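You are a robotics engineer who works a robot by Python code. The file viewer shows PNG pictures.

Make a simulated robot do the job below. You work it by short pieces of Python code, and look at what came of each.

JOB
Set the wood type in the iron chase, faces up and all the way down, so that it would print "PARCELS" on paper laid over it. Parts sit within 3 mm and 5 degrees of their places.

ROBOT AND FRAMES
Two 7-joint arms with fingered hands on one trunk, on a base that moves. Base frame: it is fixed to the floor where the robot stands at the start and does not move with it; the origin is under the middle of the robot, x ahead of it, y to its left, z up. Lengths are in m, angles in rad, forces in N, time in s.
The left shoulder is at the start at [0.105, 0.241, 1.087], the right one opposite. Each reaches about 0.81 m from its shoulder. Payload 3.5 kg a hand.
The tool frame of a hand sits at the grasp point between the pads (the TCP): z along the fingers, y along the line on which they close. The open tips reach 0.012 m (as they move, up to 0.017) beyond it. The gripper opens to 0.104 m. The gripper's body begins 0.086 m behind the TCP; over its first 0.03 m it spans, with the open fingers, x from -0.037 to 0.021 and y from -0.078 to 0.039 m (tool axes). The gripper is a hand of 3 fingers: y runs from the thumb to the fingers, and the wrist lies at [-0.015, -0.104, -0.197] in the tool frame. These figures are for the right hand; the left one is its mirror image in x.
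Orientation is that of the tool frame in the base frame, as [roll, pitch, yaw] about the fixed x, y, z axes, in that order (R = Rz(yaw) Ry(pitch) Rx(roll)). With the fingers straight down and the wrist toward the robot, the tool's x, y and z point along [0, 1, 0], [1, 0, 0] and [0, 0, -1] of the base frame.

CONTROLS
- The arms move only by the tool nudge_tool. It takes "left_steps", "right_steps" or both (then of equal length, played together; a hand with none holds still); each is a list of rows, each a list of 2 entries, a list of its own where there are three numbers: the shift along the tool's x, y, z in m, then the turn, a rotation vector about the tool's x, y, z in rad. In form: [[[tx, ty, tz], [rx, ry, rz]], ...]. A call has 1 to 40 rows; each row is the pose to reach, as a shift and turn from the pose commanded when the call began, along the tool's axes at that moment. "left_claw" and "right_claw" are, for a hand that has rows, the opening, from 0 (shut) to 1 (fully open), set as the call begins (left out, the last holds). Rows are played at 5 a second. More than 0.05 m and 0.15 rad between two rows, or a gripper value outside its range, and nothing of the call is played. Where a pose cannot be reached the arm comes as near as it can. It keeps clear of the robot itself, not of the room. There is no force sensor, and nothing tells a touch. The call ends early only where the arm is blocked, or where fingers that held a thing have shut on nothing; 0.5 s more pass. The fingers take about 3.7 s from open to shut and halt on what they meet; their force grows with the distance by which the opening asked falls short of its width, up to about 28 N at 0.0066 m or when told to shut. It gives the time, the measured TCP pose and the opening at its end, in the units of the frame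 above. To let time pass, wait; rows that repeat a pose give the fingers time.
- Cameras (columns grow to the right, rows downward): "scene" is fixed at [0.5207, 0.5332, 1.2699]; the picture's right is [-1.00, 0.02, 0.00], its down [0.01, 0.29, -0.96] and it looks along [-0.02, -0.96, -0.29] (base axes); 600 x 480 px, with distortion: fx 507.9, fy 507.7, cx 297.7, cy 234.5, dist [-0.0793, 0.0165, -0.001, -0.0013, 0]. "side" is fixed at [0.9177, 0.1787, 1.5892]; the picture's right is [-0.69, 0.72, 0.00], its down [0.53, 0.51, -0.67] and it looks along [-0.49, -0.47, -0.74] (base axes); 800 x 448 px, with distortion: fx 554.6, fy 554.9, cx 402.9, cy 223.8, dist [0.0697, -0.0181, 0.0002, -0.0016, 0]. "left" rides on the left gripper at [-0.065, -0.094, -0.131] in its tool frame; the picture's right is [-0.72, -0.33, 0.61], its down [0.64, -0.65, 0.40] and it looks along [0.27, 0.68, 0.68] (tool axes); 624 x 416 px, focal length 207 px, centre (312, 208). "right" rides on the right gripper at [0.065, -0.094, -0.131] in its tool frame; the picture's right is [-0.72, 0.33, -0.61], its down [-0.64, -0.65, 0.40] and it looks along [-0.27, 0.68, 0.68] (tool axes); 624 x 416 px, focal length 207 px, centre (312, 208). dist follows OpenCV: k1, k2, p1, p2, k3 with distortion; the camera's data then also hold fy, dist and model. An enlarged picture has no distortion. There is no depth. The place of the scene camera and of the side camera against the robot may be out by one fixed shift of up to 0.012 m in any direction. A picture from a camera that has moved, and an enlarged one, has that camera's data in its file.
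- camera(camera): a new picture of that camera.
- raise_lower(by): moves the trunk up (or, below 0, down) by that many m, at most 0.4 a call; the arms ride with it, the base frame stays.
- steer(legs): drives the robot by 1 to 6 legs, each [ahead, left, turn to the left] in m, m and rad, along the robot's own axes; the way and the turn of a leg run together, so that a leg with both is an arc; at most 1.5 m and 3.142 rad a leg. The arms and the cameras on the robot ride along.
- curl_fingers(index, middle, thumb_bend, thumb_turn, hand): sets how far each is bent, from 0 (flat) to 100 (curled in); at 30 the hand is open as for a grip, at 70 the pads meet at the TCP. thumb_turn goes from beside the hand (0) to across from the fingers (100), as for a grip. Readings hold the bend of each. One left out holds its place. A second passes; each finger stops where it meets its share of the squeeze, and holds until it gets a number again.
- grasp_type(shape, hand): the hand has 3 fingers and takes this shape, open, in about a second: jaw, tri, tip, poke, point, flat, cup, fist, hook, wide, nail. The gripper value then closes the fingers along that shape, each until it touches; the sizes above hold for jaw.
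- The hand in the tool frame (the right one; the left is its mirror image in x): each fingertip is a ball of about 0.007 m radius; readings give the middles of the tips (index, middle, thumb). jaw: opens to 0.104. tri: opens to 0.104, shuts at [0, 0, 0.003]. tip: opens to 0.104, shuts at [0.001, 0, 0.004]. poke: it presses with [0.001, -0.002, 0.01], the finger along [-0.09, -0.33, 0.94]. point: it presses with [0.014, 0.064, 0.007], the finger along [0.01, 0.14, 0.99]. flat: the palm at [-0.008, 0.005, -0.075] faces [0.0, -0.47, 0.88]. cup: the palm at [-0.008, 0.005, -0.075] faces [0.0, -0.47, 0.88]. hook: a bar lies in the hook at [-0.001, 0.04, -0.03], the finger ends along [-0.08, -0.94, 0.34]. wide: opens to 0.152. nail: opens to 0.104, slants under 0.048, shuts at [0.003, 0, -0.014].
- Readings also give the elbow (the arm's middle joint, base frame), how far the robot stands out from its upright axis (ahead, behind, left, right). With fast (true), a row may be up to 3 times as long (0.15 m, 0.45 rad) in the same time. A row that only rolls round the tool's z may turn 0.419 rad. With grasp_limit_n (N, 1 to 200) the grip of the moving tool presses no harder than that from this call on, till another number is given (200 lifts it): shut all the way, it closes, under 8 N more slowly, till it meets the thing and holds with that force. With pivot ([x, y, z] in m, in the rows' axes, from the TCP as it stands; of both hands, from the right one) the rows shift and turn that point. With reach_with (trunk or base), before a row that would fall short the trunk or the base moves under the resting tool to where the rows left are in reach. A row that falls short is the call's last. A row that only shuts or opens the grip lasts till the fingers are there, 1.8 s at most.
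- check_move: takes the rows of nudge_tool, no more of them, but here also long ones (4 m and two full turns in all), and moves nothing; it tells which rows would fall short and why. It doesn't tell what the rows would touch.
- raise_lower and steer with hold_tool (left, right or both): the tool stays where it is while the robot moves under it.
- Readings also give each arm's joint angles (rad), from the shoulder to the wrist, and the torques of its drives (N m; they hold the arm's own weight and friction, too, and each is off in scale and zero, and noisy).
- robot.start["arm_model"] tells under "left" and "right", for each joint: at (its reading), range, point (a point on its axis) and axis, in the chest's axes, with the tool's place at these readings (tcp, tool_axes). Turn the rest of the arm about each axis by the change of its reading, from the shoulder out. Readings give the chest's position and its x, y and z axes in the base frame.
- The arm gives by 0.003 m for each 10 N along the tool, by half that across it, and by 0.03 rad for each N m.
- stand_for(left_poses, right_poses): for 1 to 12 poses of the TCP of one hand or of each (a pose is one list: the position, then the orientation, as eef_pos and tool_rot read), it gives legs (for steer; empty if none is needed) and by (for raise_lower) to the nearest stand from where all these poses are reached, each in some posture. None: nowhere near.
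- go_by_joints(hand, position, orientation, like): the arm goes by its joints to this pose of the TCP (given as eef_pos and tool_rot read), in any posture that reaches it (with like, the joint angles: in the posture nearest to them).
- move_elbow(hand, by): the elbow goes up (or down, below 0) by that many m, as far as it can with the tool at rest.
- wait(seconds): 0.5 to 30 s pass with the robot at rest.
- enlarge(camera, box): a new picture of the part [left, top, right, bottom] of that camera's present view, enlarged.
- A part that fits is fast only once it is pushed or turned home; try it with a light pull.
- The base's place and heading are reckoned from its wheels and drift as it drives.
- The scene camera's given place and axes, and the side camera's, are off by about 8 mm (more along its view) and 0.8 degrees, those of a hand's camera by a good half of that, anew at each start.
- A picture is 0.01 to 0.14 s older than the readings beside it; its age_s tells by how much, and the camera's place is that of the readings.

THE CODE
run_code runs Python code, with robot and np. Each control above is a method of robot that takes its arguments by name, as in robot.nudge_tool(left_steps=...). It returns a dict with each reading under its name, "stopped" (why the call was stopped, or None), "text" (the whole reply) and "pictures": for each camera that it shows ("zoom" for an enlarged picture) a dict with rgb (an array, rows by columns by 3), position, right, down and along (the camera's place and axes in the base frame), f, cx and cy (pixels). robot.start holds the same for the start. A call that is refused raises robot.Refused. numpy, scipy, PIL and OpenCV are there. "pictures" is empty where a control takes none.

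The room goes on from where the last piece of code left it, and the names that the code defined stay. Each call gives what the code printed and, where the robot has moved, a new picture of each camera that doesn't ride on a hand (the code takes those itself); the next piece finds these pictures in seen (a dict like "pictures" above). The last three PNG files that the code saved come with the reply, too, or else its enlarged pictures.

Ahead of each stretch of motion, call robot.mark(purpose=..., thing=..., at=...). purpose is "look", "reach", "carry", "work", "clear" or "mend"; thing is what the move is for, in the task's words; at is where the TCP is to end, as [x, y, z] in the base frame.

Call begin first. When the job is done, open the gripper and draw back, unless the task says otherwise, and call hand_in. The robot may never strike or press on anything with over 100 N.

Request:
begin()

```text
The code runs in /workdir/runs/start0.
time: 0.0
left_eef_pos: [0.4709, -0.0423, 1.2808]
left_tool_rot: [3.141, 0.001, 1.57]
left_opening: 0.1036
left_shape: jaw
left_bend: [30.0, 30.0, 30.0, 97.0]
left_fingertips: [[-0.0057, 0.0577, 0.0031], [0.0109, 0.0601, 0.0046], [0.0004, -0.0599, 0.0029]]
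left_joint angles: [2.553, -0.12, -1.087, 0.953, 1.367, -2.011, 1.051]
left_joint torques: [9.39, 4.83, 3.16, -1.44, -0.47, 0.19, 0.11]
left_elbow: [0.3154, 0.1771, 1.2984]
right_eef_pos: [0.3753, -0.3366, 1.0905]
right_tool_rot: [-3.141, -0.002, 1.572]
right_opening: 0.1035
right_shape: jaw
right_bend: [30.0, 30.0, 30.0, 97.0]
right_fingertips: [[0.0052, 0.0578, 0.0034], [-0.0109, 0.0587, 0.0041], [0.0002, -0.0596, 0.0016]]
right_joint angles: [1.473, 1.292, -0.223, 2.325, 1.66, -2.005, 0.885]
right_joint torques: [6.8, 3.23, 3.12, -2.22, -0.36, 0.41, 0.13]
right_elbow: [0.2, -0.5277, 1.0832]
trunk travel left (down, up): [-0.185, 0.569]
robot x, y, heading: [-0.0026, -0.0008, -0.005]
stands out: [0.547, 0.24, 0.299, 0.603]
chest position: [0.0853, 0.0, 1.0915]
chest axes: [[0.9714, 0.0, -0.2373], [0.0, 1.0, 0.0], [0.2373, 0.0, 0.9714]]
at 0 s; pictures: scene, side
```

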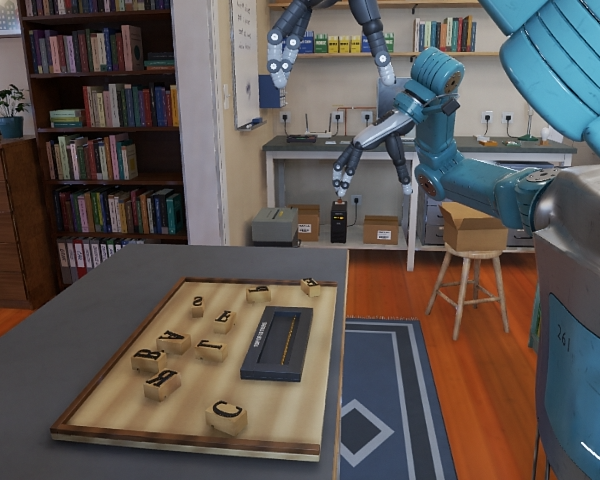

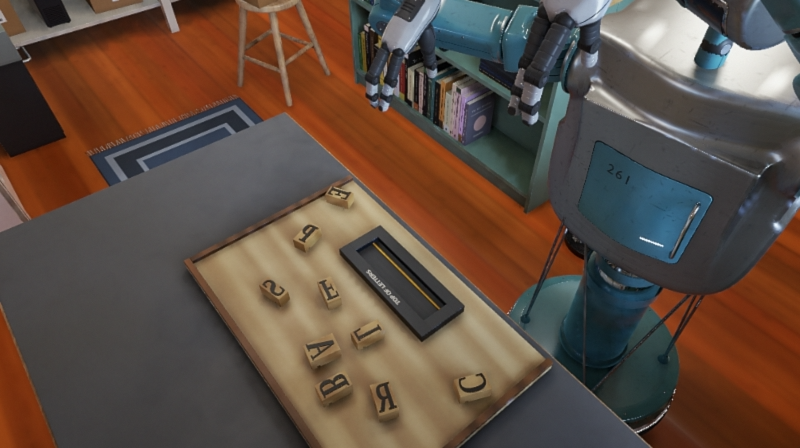

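```python
import pprint
from PIL import Image
print(robot.start.keys())
for k,v in robot.start['pictures'].items():
    print(k,{a:(b if a!='rgb' else b.shape) for a,b in v.items()})
pprint.pprint(robot.start['arm_model'])
z1=robot.enlarge(camera='side',box=[240,160,560,440])
z2=robot.enlarge(camera='scene',box=[110,260,350,450])
for z in (z1,z2):
    print(z['text'])
    for k,v in z['pictures'].items():
        print(k,{a:(b if a!='rgb' else b.shape) for a,b in v.items()})
```

```text
dict_keys(['stopped', 'text', 'time', 'left_eef_pos', 'left_tool_rot', 'left_opening', 'left_shape', 'left_bend', 'left_fingertips', 'left_joint angles', 'left_joint torques', 'left_elbow', 'right_eef_pos', 'right_tool_rot', 'right_opening', 'right_shape', 'right_bend', 'right_fingertips', 'right_joint angles', 'right_joint torques', 'right_elbow', 'trunk travel left (down, up)', 'robot x, y, heading', 'stands out', 'chest position', 'chest axes', 'pictures', 'arm_model'])
scene {'position': array([0.5207, 0.5332, 1.2699]), 'right': array([-0.9998,  0.0181,  0.    ]), 'down': array([ 0.0053,  0.2928, -0.9562]), 'along': array([-0.0173, -0.956 , -0.2928]), 'f': 507.9, 'cx': 297.7, 'cy': 234.5, 'fy': 507.7, 'dist': array([-0.0793,  0.0165, -0.001 , -0.0013,  0.    ]), 'model': 'radial', 'age_s': 0.069, 'rgb': (480, 600, 3)}
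right {'position': array([ 0.2829, -0.2725,  1.222 ]), 'right': array([ 0.3267, -0.7175,  0.6151]), 'down': array([-0.6519, -0.6423, -0.403 ]), 'along': array([ 0.6842, -0.2694, -0.6776]), 'f': 206.7, 'cx': 312.0, 'cy': 208.0, 'age_s': 0.029, 'rgb': (416, 624, 3)}
left {'position': array([ 0.3781, -0.1088,  1.4135]), 'right': array([-0.3261, -0.7196, -0.613 ]), 'down': array([-0.6534,  0.6402, -0.404 ]), 'along': array([ 0.6831,  0.2688, -0.679 ]), 'f': 206.7, 'cx': 312.0, 'cy': 208.0, 'age_s': 0.029, 'rgb': (416, 624, 3)}
side {'position': array([0.9177, 0.1787, 1.5892]), 'right': array([-0.693 ,  0.7209,  0.    ]), 'down': array([ 0.5328,  0.5122, -0.6736]), 'along': array([-0.4856, -0.4669, -0.7391]), 'f': 554.6, 'cx': 402.9, 'cy': 223.8, 'fy': 554.9, 'dist': array([ 0.0697, -0.0181,  0.0002, -0.0016,  0.    ]), 'model': 'radial', 'age_s': 0.082, 'rgb': (448, 800, 3)}
{'left': {'at': [2.55342,
                 -0.1199,
                 -1.08682,
                 0.95312,
                 1.36624,
                 -2.0101,
                 1.05139],
          'axis': [[0.0, -1.0, 0.0],
                   [-0.8319, 0.0, 0.5549],
                   [-0.5509, 0.1197, -0.826],
                   [0.7055, -0.4619, -0.5375],
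                   [0.0444, 0.7857, -0.617],
                   [-0.5493, -0.4966, -0.672],
                   [-0.7741, -0.0004, 0.633]],
          'point': [[0.02, 0.1735, 0.0],
                    [0.02, 0.2405, 0.0],
                    [0.0698, 0.2297, 0.0747],
                    [0.1733, 0.1792, 0.254],
                    [0.1897, 0.121, 0.3255],
                    [0.1813, -0.0278, 0.4423],
                    [0.2239, -0.0277, 0.4075]],
          'range': [[-1.15192, 2.96706],
                    [-0.40143, 2.56563],
                    [-2.56563, 2.56563],
                    [0.03491, 2.51327],
                    [-2.86234, 2.86234],
                    [-2.00713, 2.00713],
                    [-3.00197, 3.00197]],
          'slides': [False, False, False, False, False, False, False],
          'tcp': [0.3296, -0.0428, 0.2754],
          'tool_axes': [[-0.0005, 1.0, 0.0],
                        [0.9714, 0.0005, 0.2373],
                        [0.2373, 0.0001, -0.9714]]},
 'right': {'at': [1.47306,
                  1.29207,
                  -0.22393,
                  2.32408,
                  1.66033,
                  -2.00591,
                  0.88506],
           'axis': [[0.0, -1.0, 0.0],
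                    [-0.0975, 0.0, -0.9952],
                    [0.2738, -0.9614, -0.0268],
                    [-0.9113, -0.2682, 0.3125],
                    [0.0371, 0.7023, 0.711],
                    [0.49, -0.6328, 0.5996],
                    [0.7742, -0.0002, -0.6329]],
           'point': [[0.02, -0.1735, 0.0],
                     [0.02, -0.2405, 0.0],
                     [0.0448, -0.3275, -0.0024],
                     [0.1114, -0.5287, 0.0192],
                     [0.1265, -0.4851, 0.1006],
                     [0.1335, -0.3522, 0.2352],
                     [0.1761, -0.3522, 0.2004]],
           'range': [[-1.15192, 2.96706],
                     [-0.40143, 2.56563],
                     [-2.56563, 2.56563],
                     [0.03491, 2.51327],
                     [-2.86234, 2.86234],
                     [-2.00713, 2.00713],
                     [-3.00197, 3.00197]],
           'slides': [False, False, False, False, False, False, False],
           'tcp': [0.2818, -0.3371, 0.0684],
           'tool_axes': [[-0.0001, 1.0, -0.0005],
                         [0.9714, 0.0002, 0.2374],
                         [0.2374, -0.0005, -0.9714]]}}
1.61 times; it has an f, cx and cy of its own
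zoom {'position': array([0.9177, 0.1787, 1.5892]), 'right': array([-0.693 ,  0.7209,  0.    ]), 'down': array([ 0.5328,  0.5122, -0.6736]), 'along': array([-0.4856, -0.4669, -0.7391]), 'f': 895.1, 'cx': 404.1, 'cy': 102.7, 'age_s': 0.082, 'rgb': (448, 800, 3)}
2.44 times; it has an f, cx and cy of its own
zoom {'position': array([0.5207, 0.5332, 1.2699]), 'right': array([-0.9998,  0.0181,  0.    ]), 'down': array([ 0.0053,  0.2928, -0.9562]), 'along': array([-0.0173, -0.956 , -0.2928]), 'f': 1241.4, 'cx': 469.6, 'cy': -62.3, 'age_s': 0.069, 'rgb': (479, 600, 3)}
at 0 s; pictures: 002_zoom.png, 003_zoom.png
```

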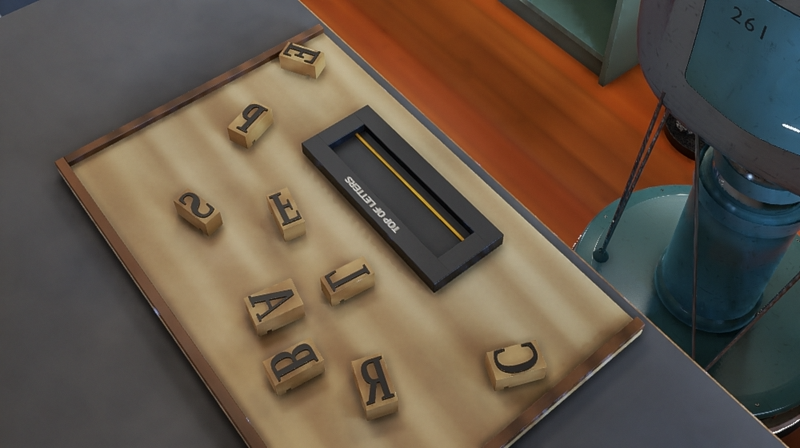

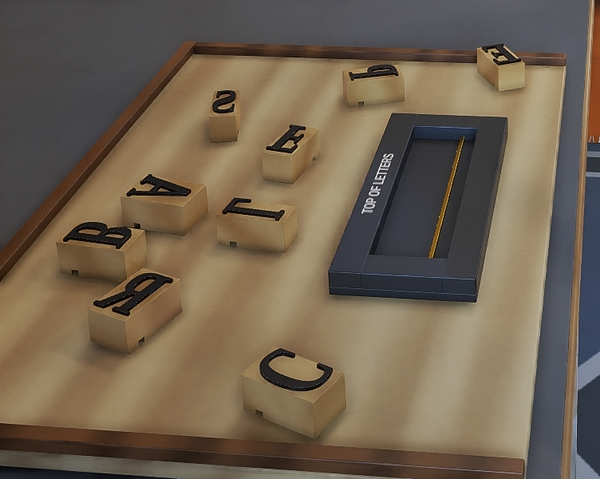

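```python
def save(p,name,scale=1):
    im=Image.fromarray(np.asarray(p['rgb']).astype(np.uint8))
    if scale!=1: im=im.resize((int(im.width*scale),int(im.height*scale)),Image.LANCZOS)
    im.save(name)
def zoom(cam,box):
    return robot.enlarge(camera=cam,box=[float(b) for b in box])['pictures']['zoom']
def pic(cam):
    return robot.camera(camera=cam)['pictures'][cam]
pl=pic('left');pr=pic('right')
save(pl,'l.png',1.5);save(pr,'r.png',1.5)
zc=zoom('side',[330,215,475,350]);save(zc,'zc.png',1.5)
```

```text
at 0 s; pictures: l.png, r.png, zc.png
```

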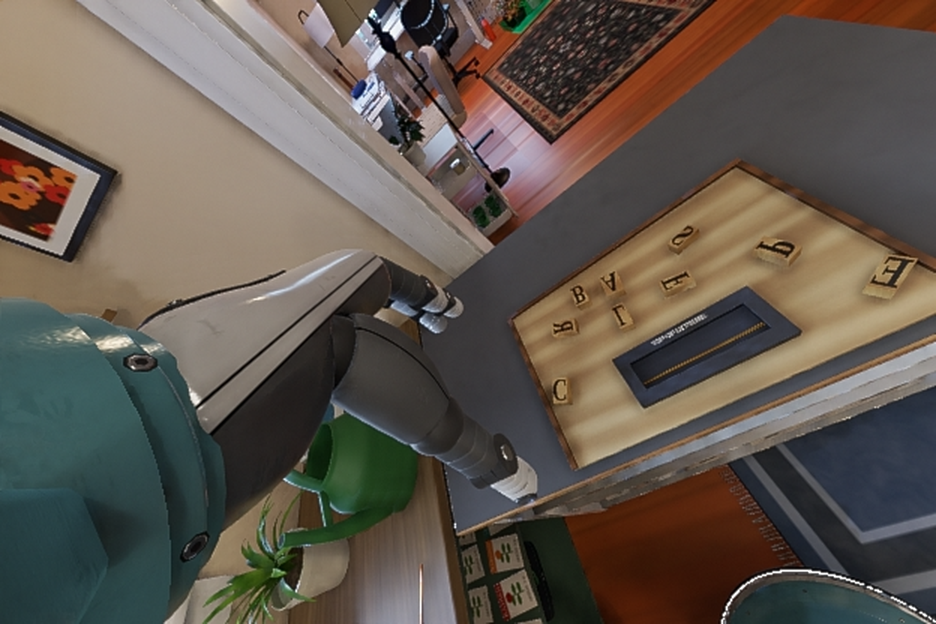

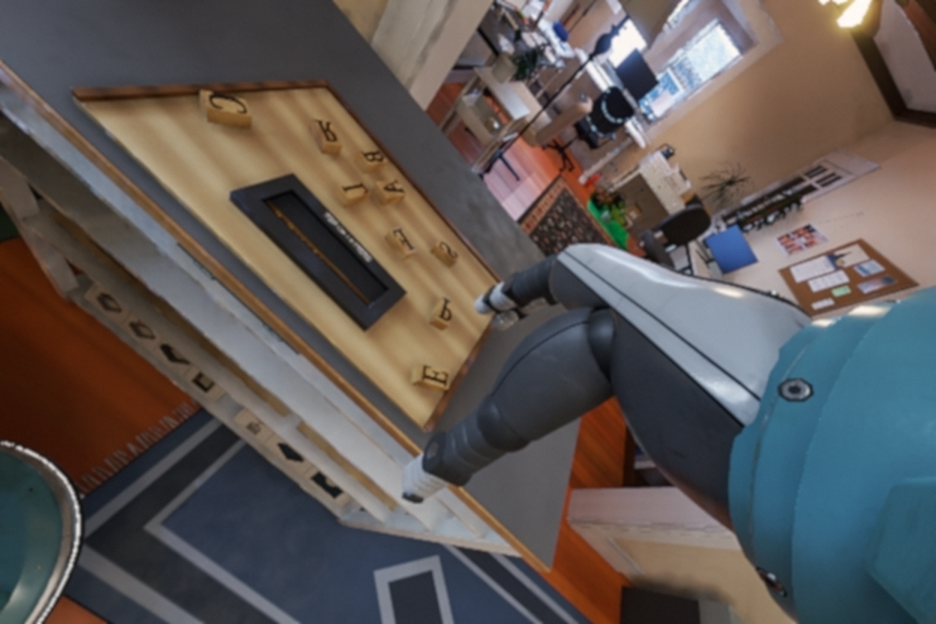

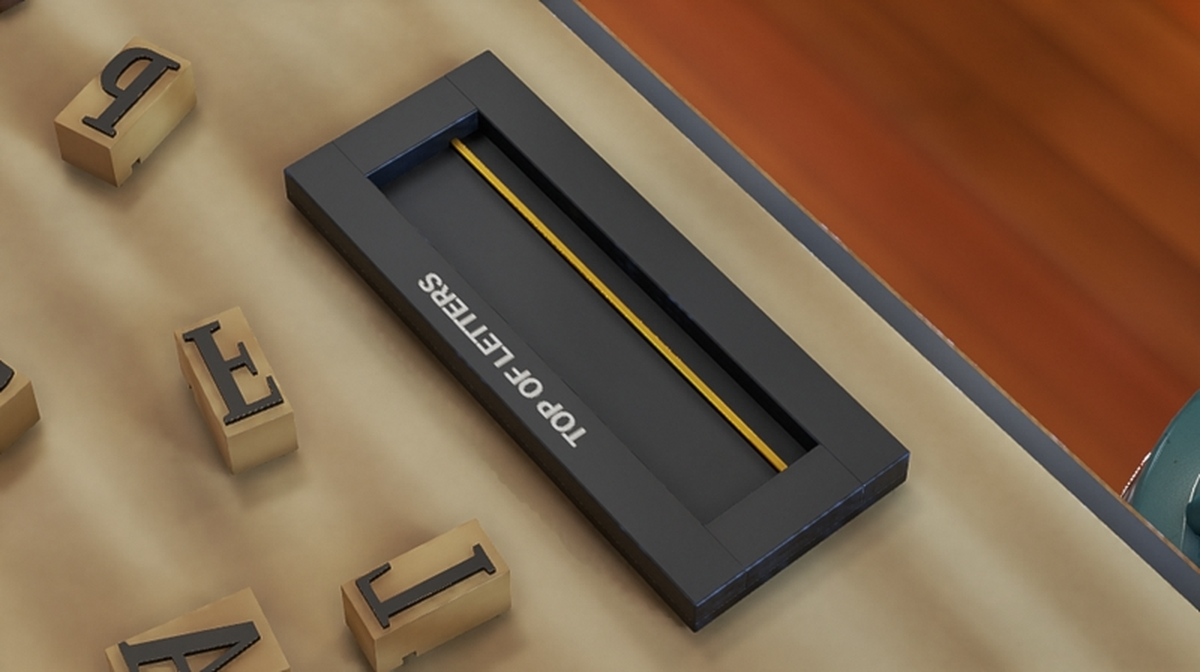

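```python
sidepx={'E':(340,197),'P':(307,237),'S':(275,292),'F':(329,292),'L':(368,335),'A':(323,351),'B':(334,388),'R':(384,400),'C':(472,387)}
scenepx={'E':(310,287),'P':(259,294),'S':(198,306),'F':(224,321),'L':(210,351),'A':(174,343),'B':(149,360),'R':(162,384),'C':(227,417)}
Zs={};Zc={}
for k,(u,v) in sidepx.items():
    v=min(v,448-38)
    Zs[k]=zoom('side',[u-66.6,v-37.3,u+66.6,v+37.3])
for k,(u,v) in scenepx.items():
    Zc[k]=zoom('scene',[u-50,v-40,u+50,v+40])
print([ (k,Zs[k]['f'],Zs[k]['rgb'].shape) for k in Zs]);print([ (k,Zc[k]['f'],Zc[k]['rgb'].shape) for k in Zc])
def sheet(Z,name,x0,y0,w,h):
    S=Image.new('RGB',(w*3,h*3))
    for i,k in enumerate(Z):
        S.paste(Image.fromarray(Z[k]['rgb']).crop((x0,y0,x0+w,y0+h)),((i%3)*w,(i//3)*h))
    S.save(name)
sheet(Zs,'s1.png',200,24,400,400);sheet(Zc,'s2.png',100,90,400,300)
```

```text
[('E', 3335.5, (448, 800, 3)), ('P', 3335.5, (448, 800, 3)), ('S', 3335.5, (448, 800, 3)), ('F', 3335.5, (448, 800, 3)), ('L', 3343.0, (448, 800, 3)), ('A', 3346.2, (448, 800, 3)), ('B', 3357.0, (448, 800, 3)), ('R', 3351.0, (448, 800, 3)), ('C', 3353.0, (448, 800, 3))]
[('E', 3021.5, (479, 600, 3)), ('P', 3018.3, (479, 600, 3)), ('S', 2995.8, (479, 600, 3)), ('F', 2992.6, (479, 600, 3)), ('L', 2964.2, (479, 600, 3)), ('A', 2958.0, (479, 600, 3)), ('B', 2927.1, (479, 600, 3)), ('R', 2909.0, (479, 600, 3)), ('C', 2905.9, (479, 600, 3))]
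at 0 s; pictures: s1.png, s2.png
```

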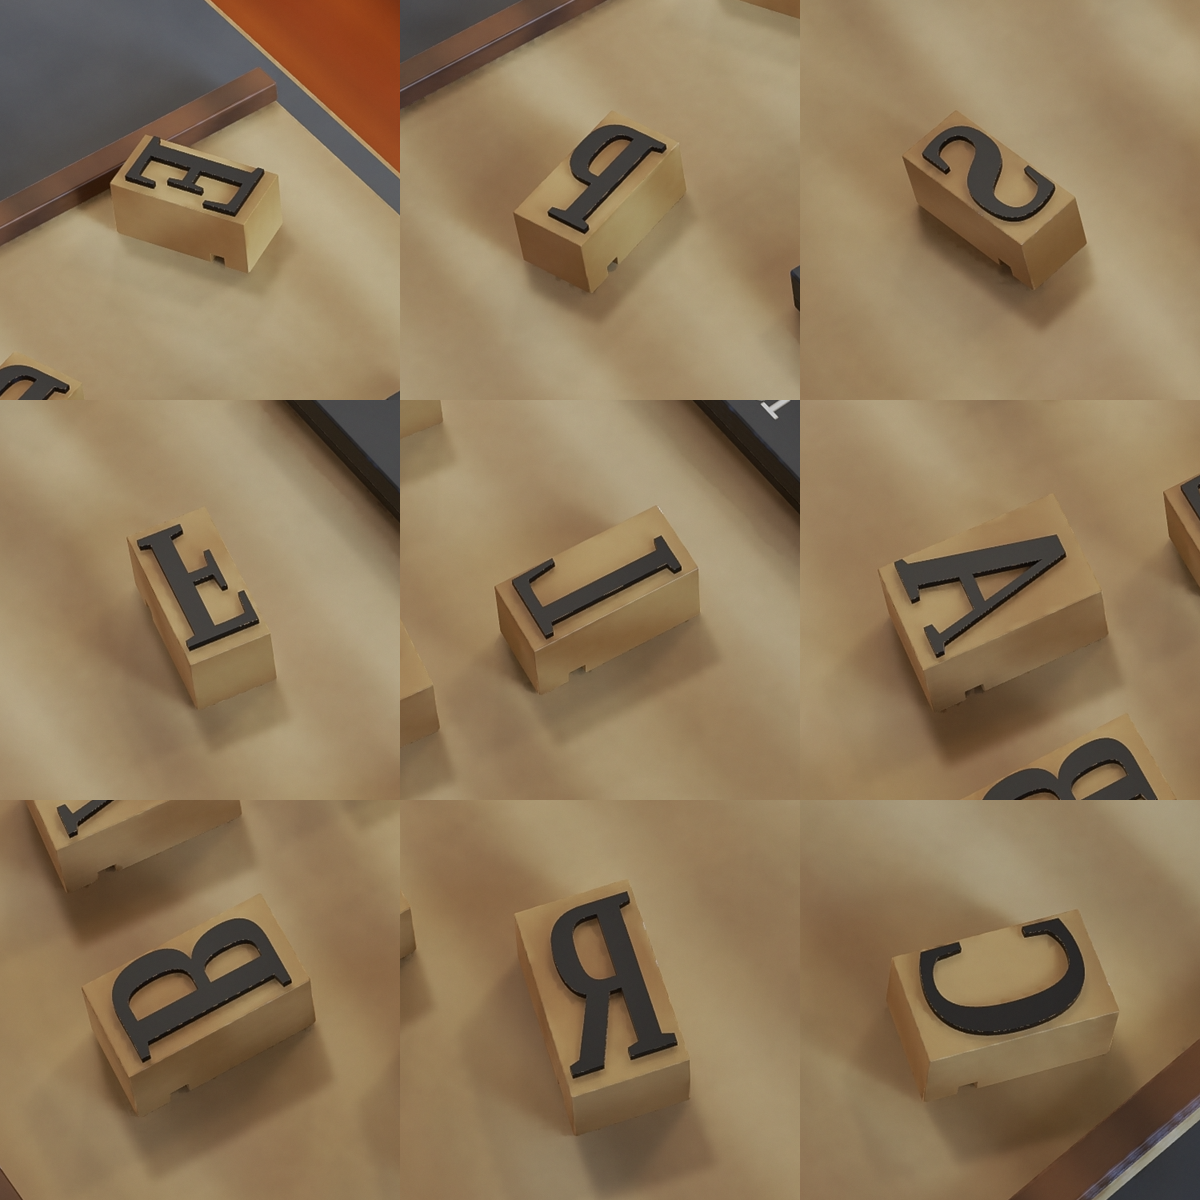

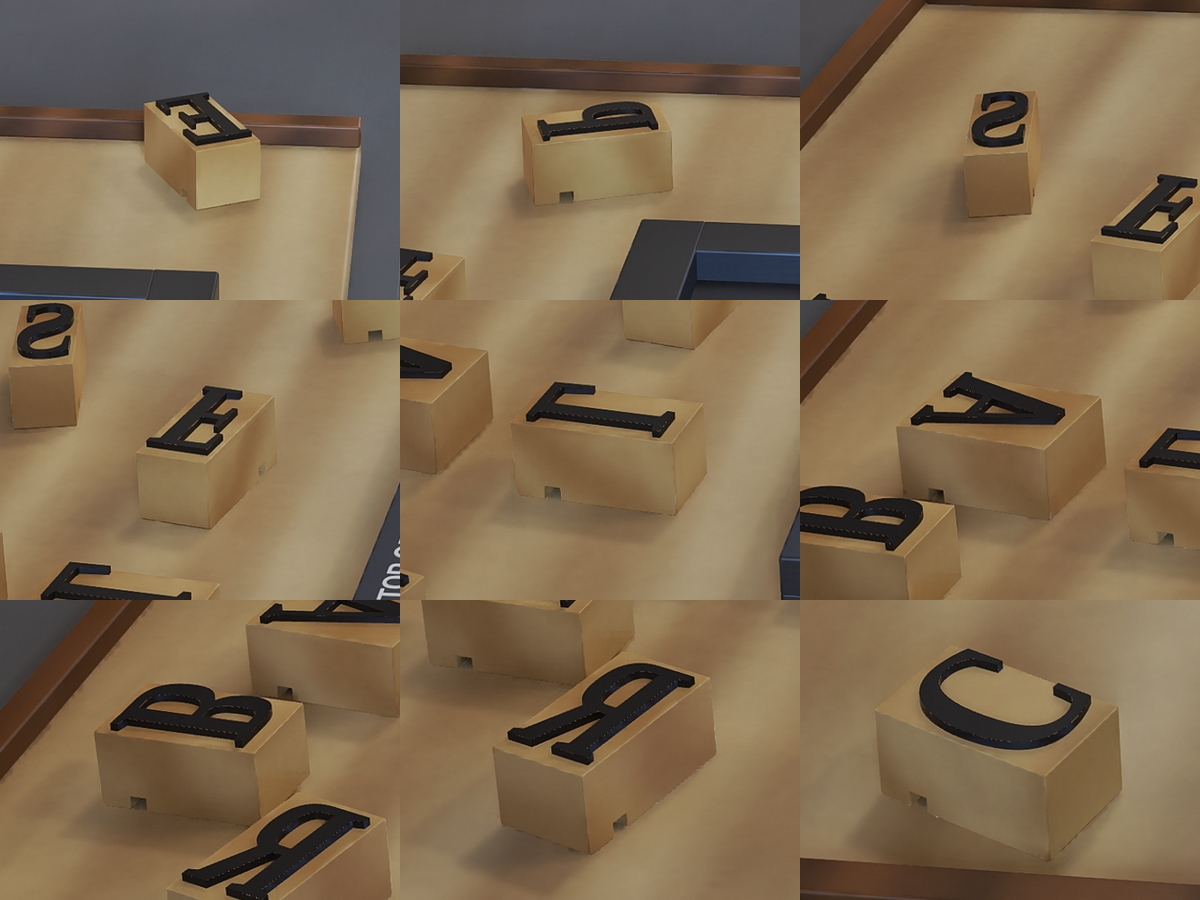

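```python
Ch={}
Ch['s1']=zoom('side',[370-66.6,255-37.3,370+66.6,255+37.3])
Ch['s2']=zoom('side',[430-66.6,312-37.3,430+66.6,312+37.3])
Ch['c1']=zoom('scene',[278-55,345-44,278+55,345+44])
save(Ch['s1'],'a.png',1.5);save(Ch['s2'],'b.png',1.5);save(Ch['c1'],'c.png',2)
```

```text
at 0 s; pictures: a.png, b.png, c.png
```

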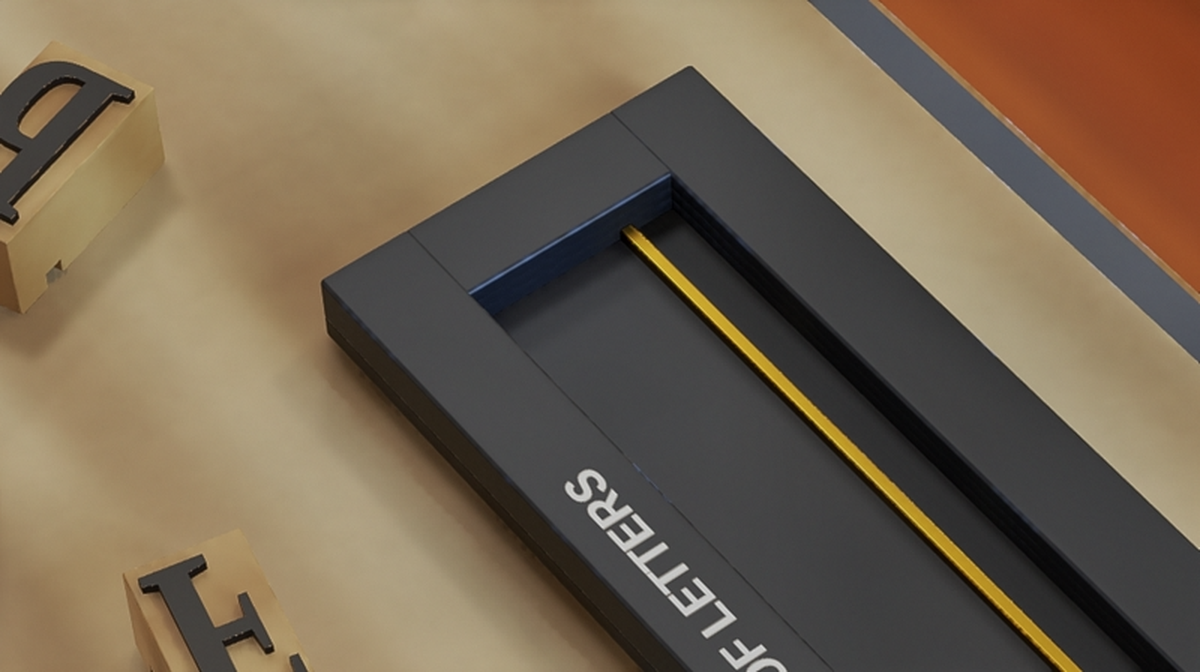

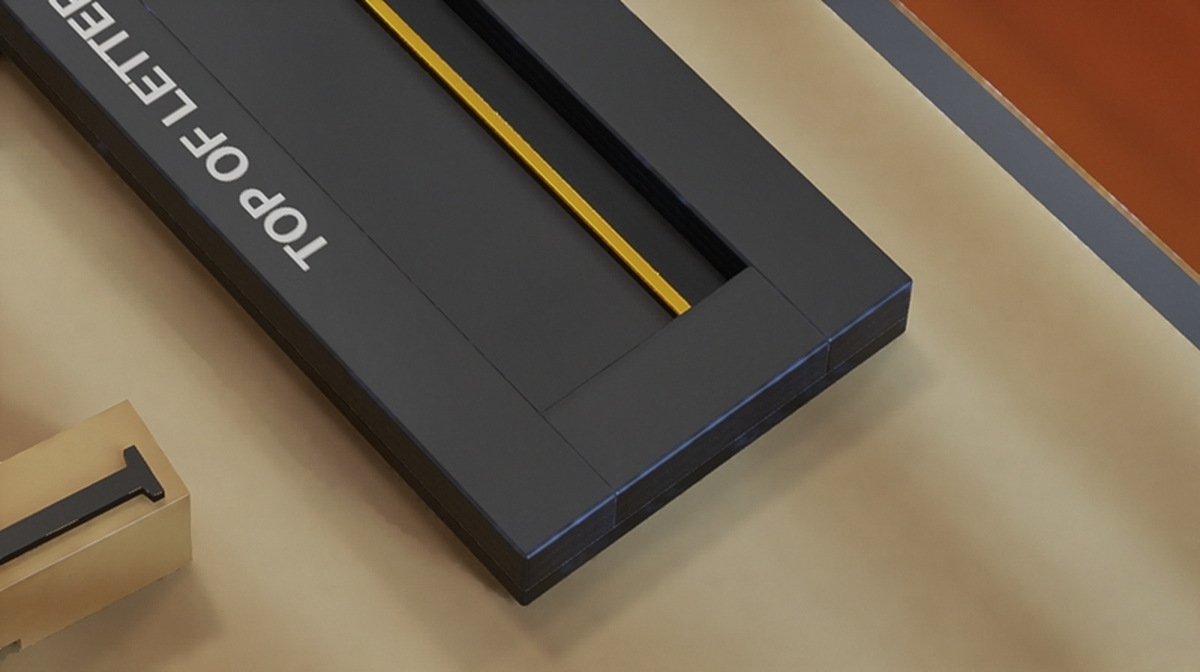

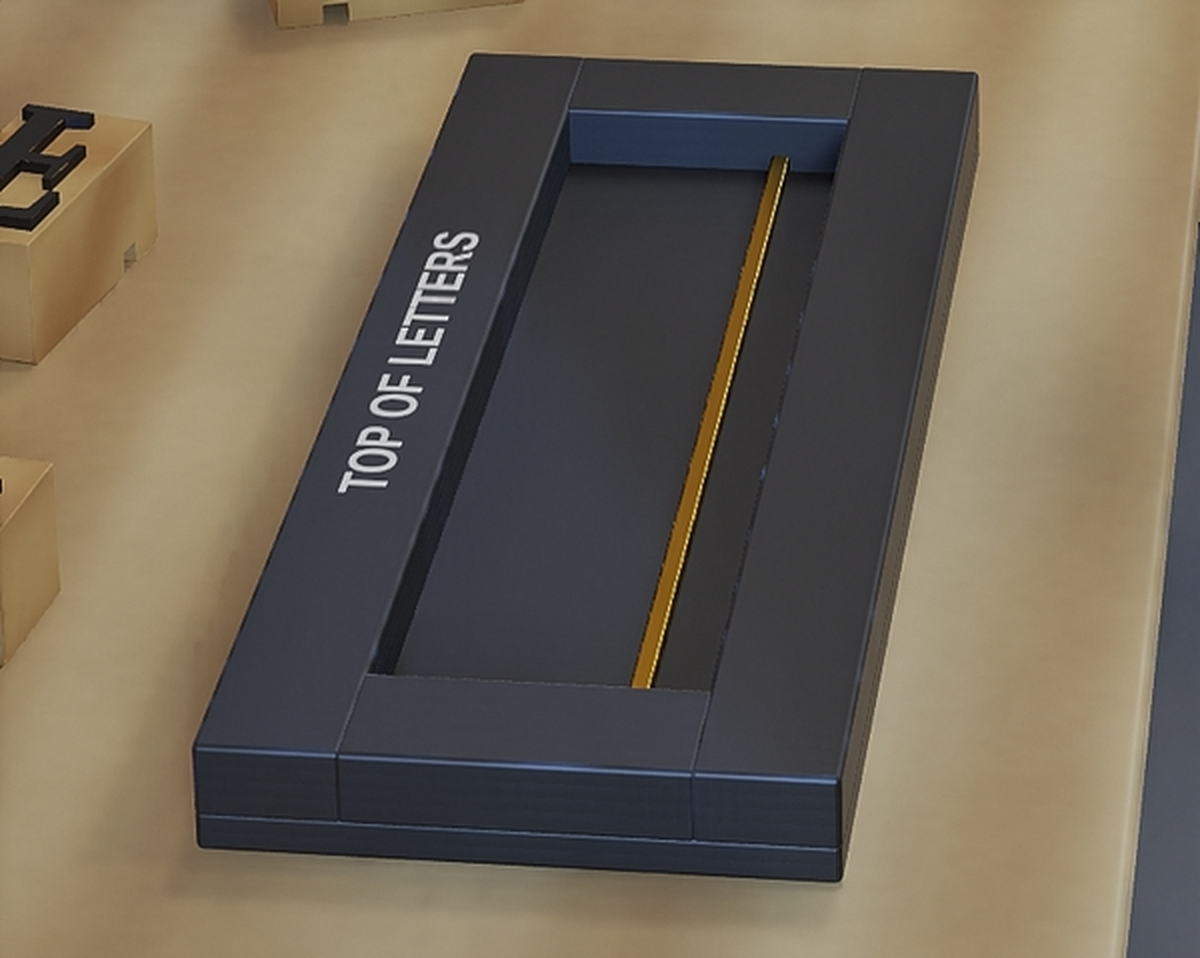

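```python
Ch['l1']=zoom('left',[472-75,230-50,472+75,230+50])
Ch['r1']=zoom('right',[212-85,167-57,212+85,167+57])
save(Ch['l1'],'a.png',2);save(Ch['r1'],'b.png',2)
for k in ('l1','r1'): print({a:(b if a!='rgb' else b.shape) for a,b in Ch[k].items()})
```

```text
{'position': array([ 0.3781, -0.1088,  1.4135]), 'right': array([-0.3261, -0.7196, -0.613 ]), 'down': array([-0.6534,  0.6402, -0.404 ]), 'along': array([ 0.6831,  0.2688, -0.679 ]), 'f': 860.0, 'cx': -353.6, 'cy': 116.5, 'age_s': 0.029, 'rgb': (416, 624, 3)}
{'position': array([ 0.2829, -0.2725,  1.222 ]), 'right': array([ 0.3267, -0.7175,  0.6151]), 'down': array([-0.6519, -0.6423, -0.403 ]), 'along': array([ 0.6842, -0.2694, -0.6776]), 'f': 754.4, 'cx': 676.9, 'cy': 357.6, 'age_s': 0.029, 'rgb': (416, 624, 3)}
at 0 s; pictures: a.png, b.png
```

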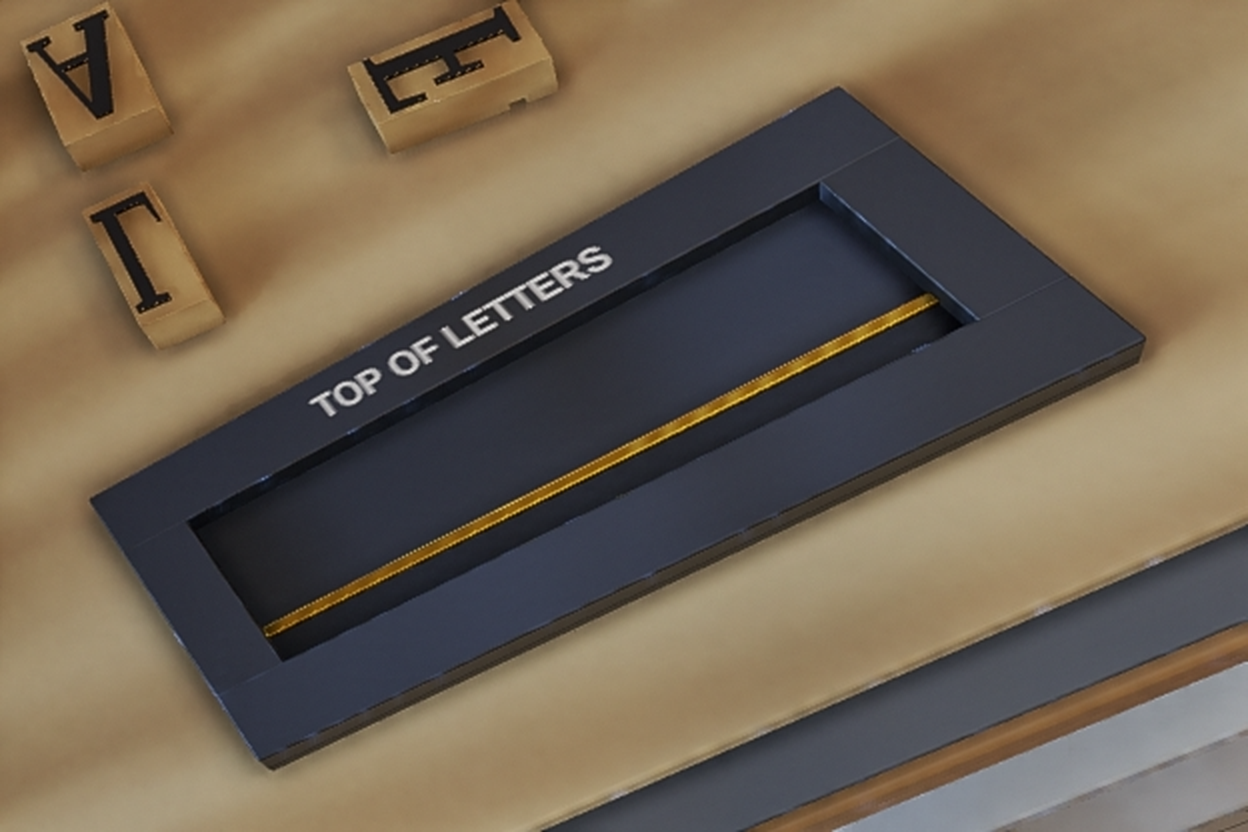

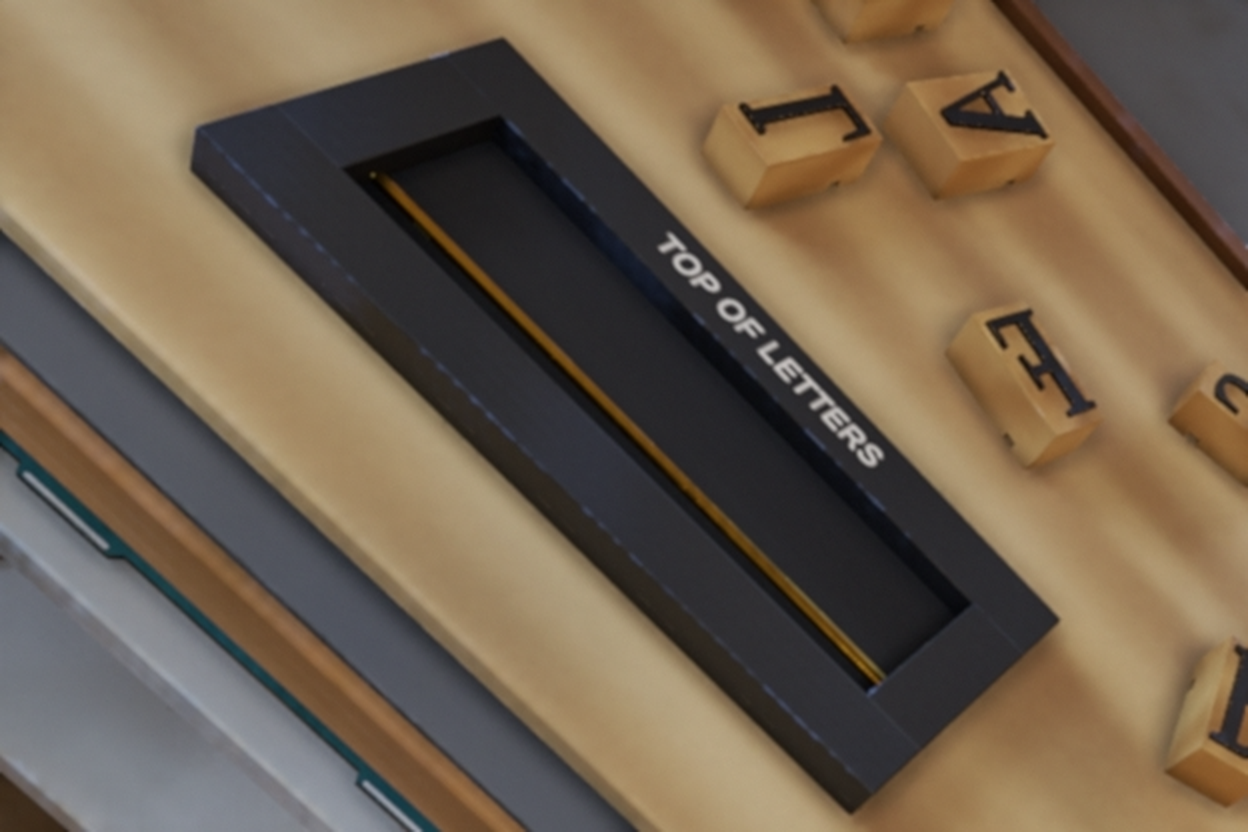

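```python
from scipy.spatial.transform import Rotation as Rot, Slerp
from scipy.optimize import least_squares
import cv2
def camRT(p):
    R=np.array([p['right'],p['down'],p['along']],float).T
    U,S,Vt=np.linalg.svd(R); return U@Vt,np.array(p['position'],float)
def corr(p,c):
    R,t=camRT(p)
    return R@Rot.from_rotvec(c[3:]).as_matrix(), t+R@c[:3]
def proj(p,c,X):
    R,t=corr(p,c); Y=(np.atleast_2d(X)-t)@R
    return np.c_[p['f']*Y[:,0]/Y[:,2]+p['cx'],p['f']*Y[:,1]/Y[:,2]+p['cy']]
SG={'TL':(1,1),'TR':(1,-1),'BL':(-1,1),'BR':(-1,-1)}
obs=[] # cam, pic, obj, name, uv, sigma
def addo(cam,p,obj,d,sc=1,off=(0,0),sig=1.5):
    for n,uv in d.items(): obs.append((cam,p,obj,n,np.array(uv,float)/sc+off,sig))
addo('side',Ch['s1'],'ch',dict(OTR=(321,281),OBR=(692,65),ITR=(469,293),IBR=(671,173),bTR=(327,334)),1.5,sig=1)
addo('side',Ch['s2'],'ch',dict(OTL=(526,559),OBL=(913,280),ITL=(543,412),IBL=(749,266),bTL=(523,607),bBL=(906,330)),1.5,sig=1)
addo('scene',Ch['c1'],'ch',dict(OTR=(471,53),OBR=(978,72),OTL=(193,747),OBL=(840,780),ITR=(569,109),IBR=(850,119),ITL=(367,674),IBL=(711,691),bTL=(198,848),bBL=(842,883),fTR=(570,163)),2,sig=1)
addo('left',Ch['l1'],'ch',dict(OTL=(89,500),OTR=(838,85),OBR=(1146,338),OBL=(262,762),ITL=(187,521),ITR=(820,182),IBR=(978,320),IBL=(283,661),bBL=(274,770),bBR=(1139,363)),2,sig=.7)
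addo('right',Ch['r1'],'ch',dict(OTL=(504,37),OBL=(197,128),OTR=(1060,620),ITL=(501,115),IBL=(341,168),ITR=(972,604),IBR=(870,694),bBL=(191,168),bBR=(853,814)),2,sig=.8)
sd={'E':dict(tTR=(146,134),tBR=(279,175),tBL=(245,225),tTL=(110,182),bBL=(248,273),bTL=(117,232),bBR=(282,224)),
'P':dict(tTL=(612,110),tTR=(680,143),tBR=(582,246),tBL=(513,211),bBR=(590,293),bBL=(522,260),bTR=(686,192)),
'S':dict(tTL=(902,155),tTR=(953,110),tBR=(1075,197),tBL=(1023,245),bBL=(1036,291),bBR=(1087,243),bTL=(917,203)),
'F':dict(tBR=(126,537),tBL=(205,507),tTL=(270,624),tTR=(189,656),bTR=(198,709),bTL=(276,678)),
'L':dict(tBL=(495,586),tTL=(657,505),tTR=(698,568),tBR=(534,651),bBR=(539,694),bTR=(699,614),bBL=(500,632)),
'A':dict(tBL=(877,569),tTL=(1052,493),tTR=(1102,590),tBR=(925,670),bBR=(935,713),bTR=(1108,636),bBL=(888,615)),
'B':dict(tBL=(81,987),tTL=(260,894),tTR=(310,978),tBR=(129,1076),bBR=(138,1115),bTR=(315,1022)),
'R':dict(tTL=(515,913),tTR=(631,880),tBR=(689,1060),tBL=(570,1097),bBL=(576,1136),bBR=(690,1098)),
'C':dict(tBL=(891,957),tTL=(1080,909),tTR=(1119,1010),tBR=(928,1062),bBR=(924,1102),bTR=(1111,1051),bBL=(887,1000))}
sc={'E':dict(tTL=(144,103),tBL=(195,147),tBR=(260,141),bBL=(197,209),bBR=(260,201),bTL=(145,162)),
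'P':dict(tBL=(521,116),tBR=(530,143),tTR=(671,132),bBR=(535,205),bTR=(673,191)),
'S':dict(tBL=(964,155),tBR=(1028,153),tTR=(1037,91),bBL=(969,217),bBR=(1031,214)),
'F':dict(tTR=(136,453),tTL=(207,461),tBL=(274,395),bTR=(142,518),bTL=(210,528),bBL=(277,459)),
'L':dict(tBR=(511,423),tTR=(673,444),tTL=(704,402),bBR=(517,493),bTR=(675,515),bTL=(707,470)),
'A':dict(tBR=(896,426),tTR=(1045,449),tTL=(1101,397),bTR=(1050,519),bTL=(1106,465)),
'B':dict(tBR=(94,731),tTR=(254,755),tTL=(304,703),bBR=(103,805),bTL=(309,775)),
'R':dict(tBL=(492,747),tBR=(585,776),tTR=(711,677),bBL=(501,823),bBR=(590,854),bTR=(716,752)),
'C':dict(tBR=(875,709),tTR=(1045,777),tTL=(1118,707),bBR=(881,789),bTR=(1049,860),bTL=(1122,789))}
for i,k in enumerate(Zs):
    addo('side',Zs[k],k,sd[k],1,(200-(i%3)*400,24-(i//3)*400))
    addo('scene',Zc[k],k,sc[k],1,(100-(i%3)*400,90-(i//3)*300))
addo('left',Ch['l1'],'F',dict(tTR=(348,66),tTL=(378,125),bTL=(391,153),tBL=(550,56),bBL=(558,90)),2,sig=1)
addo('left',Ch['l1'],'L',dict(tBR=(82,211),tBL=(148,183),bTR=(158,349),bTL=(224,321)),2,sig=1)
addo('left',Ch['l1'],'A',dict(tBR=(21,40),bTR=(82,170),bTL=(173,132)),2,sig=1)
addo('right',Ch['r1'],'L',dict(tTR=(724,104),tTL=(768,167),bTL=(748,208),bTR=(704,146),tBL=(882,139)),2,sig=1.3)
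addo('right',Ch['r1'],'A',dict(tTR=(908,82),tTL=(962,162),bTL=(936,198),tBL=(1055,143)),2,sig=1.3)
addo('right',Ch['r1'],'F',dict(bTL=(947,350),bBL=(1029,467),tTL=(976,312)),2,sig=1.3)
def ray(p,c,uv):
    R,t=corr(p,c); d=R@np.array([(uv[0]-p['cx'])/p['f'],(uv[1]-p['cy'])/p['f'],1]); return t,d/np.linalg.norm(d)
def onz(p,c,uv,z):
    t,d=ray(p,c,uv); return t+d*(z-t[2])/d[2]
def tri(rs):
    A=sum(np.eye(3)-np.outer(d,d) for t,d in rs); b=sum((np.eye(3)-np.outer(d,d))@t for t,d in rs); return np.linalg.solve(A,b)
z6=np.zeros(6)
for n in ['OTL','OTR','OBL','OBR']:
    print(n,tri([ray(o[1],z6,o[4]) for o in obs if o[2]=='ch' and o[3]==n]))
def Rz(a): return Rot.from_euler('z',a).as_matrix()
def mpt(P,obj,n):
    su,sv=SG[n[1:]]
    if obj=='ch':
        x,y,th=P['ch']; ou,ov,iu,iv,h,hf=P['chd']
        l={'O':(su*ou/2,sv*ov/2,h),'I':(su*iu/2,sv*iv/2,h),'b':(su*ou/2,sv*ov/2,0),'f':(su*iu/2,sv*iv/2,hf)}[n[0]]
    else:
        x,y,th,w=P[obj]; L,H=P['bd']; l=(su*L/2,sv*w/2,H if n[0]=='t' else 0)
    c,s=np.cos(th),np.sin(th)
    return np.array([x+c*l[0]-s*l[1],y+s*l[0]+c*l[1],P['z0'][0]+l[2]])
zt=np.mean([tri([ray(o[1],z6,o[4]) for o in obs if o[2]=='ch' and o[3]==n])[2] for n in ['OTL','OTR','OBL']])
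P={'z0':np.array([zt-.014]),'bd':np.array([.045,.022]),'chd':np.array([.09,.22,.048,.18,.014,.004])}
for c in ['side','scene','left','right']: P[c]=np.zeros(6)
P['ch']=np.array([.55,-.15,0])
for k in Zs:
    q={o[3]:onz(o[1],z6,o[4],zt+.008) for o in obs if o[2]==k and o[0]=='side' and o[3][0]=='t'}
    m=sum(q.values())/4; u=q['tTL']+q['tTR']-q['tBL']-q['tBR']
    P[k]=np.array([m[0],m[1],np.arctan2(u[1],u[0]),.025])
def solve(P,keys,resf,**kw):
    x0=np.concatenate([P[k] for k in keys])
    def un(x):
        Q=dict(P);i=0
        for k in keys: n=len(P[k]);Q[k]=x[i:i+n];i+=n
        return Q
    s=least_squares(lambda x:resf(un(x)),x0,x_scale=0.01,**kw)
    cov=np.linalg.pinv(s.jac.T@s.jac)
    return un(s.x),un(np.sqrt(np.diag(cov))),s
def prior(Q):
    r=[]
    for c in ['side','scene']: r+=list(Q[c]/np.array([.007,.007,.009,.009,.009,.009]))
    for c in ['left','right']: r+=list(Q[c]/np.array([.0025,.0025,.004,.005,.005,.005]))
    return r
def res1(Q):
    r=prior(Q)
    for cam,p,obj,n,uv,sig in obs: r+=list((proj(p,Q[cam],mpt(Q,obj,n))[0]-uv)/sig)
    return np.array(r)
P,SD,s=solve(P,list(P),res1)
np.set_printoptions(precision=4,suppress=True,linewidth=150)
for k in P: print(k,P[k],SD[k])
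print(np.sqrt(np.mean(s.fun**2)))
for o,r in zip(obs,s.fun[24:].reshape(-1,2)):
    if np.abs(r).max()>1.8: print(o[0],o[2],o[3],r)
print(sum(P[k][3] for k in 'PARCELS'),{k:round(np.degrees(P[k][2]),1) for k in Zs})
```

```text
OTL [ 0.5968015  -0.09516956  0.88192346]
OTR [ 0.56937238 -0.30484841  0.88307867]
OBL [ 0.51242391 -0.08447283  0.88193659]
OBR [ 0.48453125 -0.28968713  0.88485559]
z0 [0.866] [0.004]
bd [0.0446 0.0207] [0.0003 0.0002]
chd [0.0856 0.2124 0.0463 0.1735 0.015  0.0052] [0.0007 0.0016 0.0004 0.0013 0.0002 0.0004]
side [-0.0048  0.0034 -0.002   0.0005 -0.0017 -0.0035] [0.0034 0.0033 0.005  0.0018 0.0028 0.0025]
scene [-0.0001 -0.0049  0.0011 -0.0025 -0.0103  0.0096] [0.003  0.0029 0.0051 0.0009 0.003  0.0013]
left [ 0.001  -0.0025 -0.0017  0.0014  0.0071  0.0038] [0.002  0.002  0.0025 0.003  0.0032 0.0031]
right [-0.0033 -0.0004 -0.0027  0.0034 -0.002  -0.0053] [0.002  0.0022 0.0025 0.003  0.003  0.0027]
ch [ 0.5444 -0.1964 -0.1242] [0.0026 0.0021 0.003 ]
E [ 0.4902 -0.4003 -1.2046  0.0227] [0.0026 0.0029 0.0074 0.0004]
P [ 0.5915 -0.3679 -2.9232  0.0241] [0.003  0.0028 0.0074 0.0004]
S [ 0.6985 -0.3168 -1.4624  0.0186] [0.0034 0.0026 0.0063 0.0003]
F [ 0.641  -0.2541  1.2406  0.0217] [0.0031 0.0023 0.0059 0.0003]
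L [ 0.6505 -0.1573  2.8751  0.0209] [0.0031 0.0022 0.0056 0.0003]
A [ 0.7141 -0.1848  2.8258  0.0298] [0.0034 0.0023 0.0054 0.0003]
B [ 0.7393 -0.1298  2.8772  0.0245] [0.0036 0.0022 0.006  0.0003]
R [ 0.7041 -0.0682 -2.0539  0.0269] [0.0033 0.0022 0.0055 0.0003]
C [0.6077 0.0044 2.6073 0.0256] [0.0028 0.0023 0.0051 0.0003]
0.7521600278097353
scene E tBL [0.595  2.8302]
side F tTL [-0.3171  4.4668]
side F tTR [0.6674 4.6269]
scene L bTL [-0.1258  2.1773]
scene R tBR [-1.9332  0.4121]
right L bTR [-1.2431  2.2611]
0.16858003175465652 {'E': np.float64(-69.0), 'P': np.float64(-167.5), 'S': np.float64(-83.8), 'F': np.float64(71.1), 'L': np.float64(164.7), 'A': np.float64(161.9), 'B': np.float64(164.8), 'R': np.float64(-117.7), 'C': np.float64(149.4)}
at 0 s; pictures: none, as the robot has not moved
```

```python
def Rtool(psi): # tool y heading psi, z down
    y=np.array([np.cos(psi),np.sin(psi),0]); z=np.array([0,0,-1.]); return np.c_[np.cross(y,z),y,z]
def rpy(R): return Rot.from_matrix(R).as_euler('xyz')
def Rof(e): return Rot.from_euler('xyz',e).as_matrix()
def pose(p,psi): return [float(a) for a in list(p)+list(rpy(Rtool(np.radians(psi))))]
st=robot.start
def rows_from(p0,R0,poses):
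    return [[[float(a) for a in R0.T@(np.array(p)-p0)],[float(a) for a in Rot.from_matrix(R0.T@R).as_rotvec()]] for p,R in poses]
p0=np.array(st['right_eef_pos']);R0=Rof(st['right_tool_rot'])
D=np.radians
ps=[([.5915,-.368,.93],Rtool(D(12.5))),([.5915,-.368,.885],Rtool(D(12.5)))]+[([.54,-.27,.93],Rtool(D(a))) for a in (40,70,100,130,150,173)]
r=robot.check_move(right_steps=rows_from(p0,R0,ps)); print(r['text'])
plan=[pose([.5915,-.368,.885],12.5),pose([.535,-.27,.89],173),pose([.714,-.185,.885],162),pose([.54,-.24,.89],-7),pose([.704,-.068,.885],62),pose([.608,.004,.885],149),pose([.49,-.4,.885],111),pose([.65,-.157,.885],165),pose([.70,-.317,.885],96),pose([.553,-.12,.89],173),pose([.553,-.14,.93],-7),pose([.714,-.185,.93],162)]
r=robot.stand_for(right_poses=plan); print(r)
```

```text
every row is in reach
right fingertips at the last pose, as now bent (base frame): [[0.482, -0.27, 0.927], [0.483, -0.253, 0.926], [0.599, -0.278, 0.929]]
{'stopped': None, 'text': 'legs: [[0.225, -0.15, 0.0], [0.0, 0.0, 1.047]]\nby: 0.3', 'legs': [[0.225, -0.15, 0.0], [0.0, 0.0, 1.047]], 'by': 0.3, 'pictures': {}}
at 0 s; pictures: scene, side
```

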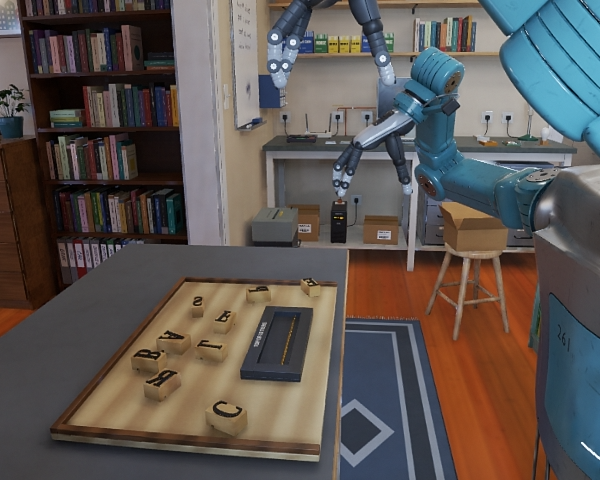

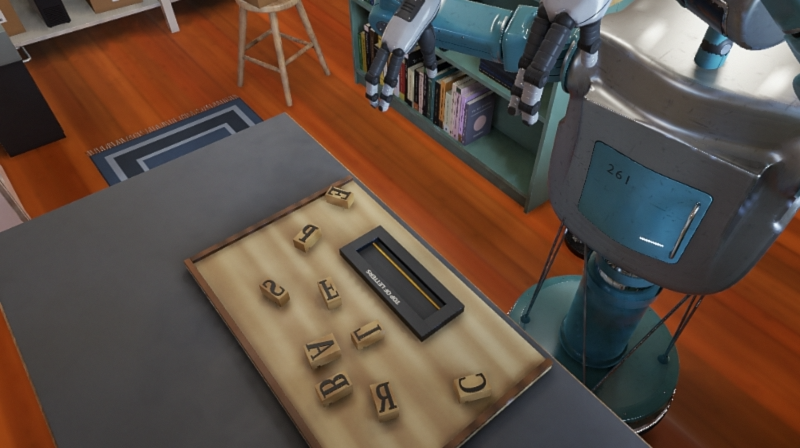

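```python
def projfull(p,c,X):
    R,t=corr(p,c); Y=(np.atleast_2d(X)-t)@R
    K=np.array([[p['f'],0,p['cx']],[0,p.get('fy',p['f']),p['cy']],[0,0,1]])
    return cv2.projectPoints(Y,np.zeros(3),np.zeros(3),K,np.array(p.get('dist',np.zeros(5)),float))[0].reshape(-1,2)
FULL={c:robot.start['pictures'][c] for c in ('side','scene')}
def zoomat(cam,X,mag=6):
    p=FULL[cam] if cam in FULL else pic(cam)
    h,w=p['rgb'].shape[:2]; u,v=projfull(p,P[cam],np.array(X,float))[0]
    a,b=w/mag/2,h/mag/2; u=np.clip(u,a,w-a); v=np.clip(v,b,h-b)
    return zoom(cam,[u-a,v-b,u+a,v+b])
def tips(s,hand='right'):
    return np.array(s[hand+'_eef_pos'])+np.array(s[hand+'_fingertips'])@Rof(s[hand+'_tool_rot']).T
def drawtips(p,cam,T,sc=1,im=None):
    if im is None: im=cv2.resize(np.array(p['rgb']),None,fx=sc,fy=sc,interpolation=cv2.INTER_CUBIC)
    R,t=corr(p,P[cam])
    for X in T:
        uv=proj(p,P[cam],X)[0]*sc; r=.007*p['f']/((X-t)@R[:,2])*sc
        cv2.circle(im,(int(uv[0]*16),int(uv[1]*16)),int(r*16),(0,255,0),1,cv2.LINE_AA,4)
    return im
T=tips(st);TL_=tips(st,'left')
F0={'side':zoomat('side',T.mean(0)),'scene':zoomat('scene',T.mean(0),5.5),'r1':zoomat('right',T[:2].mean(0)),'r2':zoomat('right',T[2]),'sideL':zoomat('side',TL_.mean(0),5),'sceneL':zoomat('scene',TL_.mean(0),4)}
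Image.fromarray(np.vstack([drawtips(F0['side'],'side',T,1.3),drawtips(F0['sideL'],'side',TL_,1.3)])).save('a.png')
Image.fromarray(np.hstack([drawtips(F0['scene'],'scene',T,1.3),drawtips(F0['sceneL'],'scene',TL_,1.3)])).save('b.png')
Image.fromarray(np.hstack([drawtips(F0['r1'],'right',T),drawtips(F0['r2'],'right',T)])).save('c.png')
```

```text
at 0 s; pictures: a.png, b.png, c.png
```

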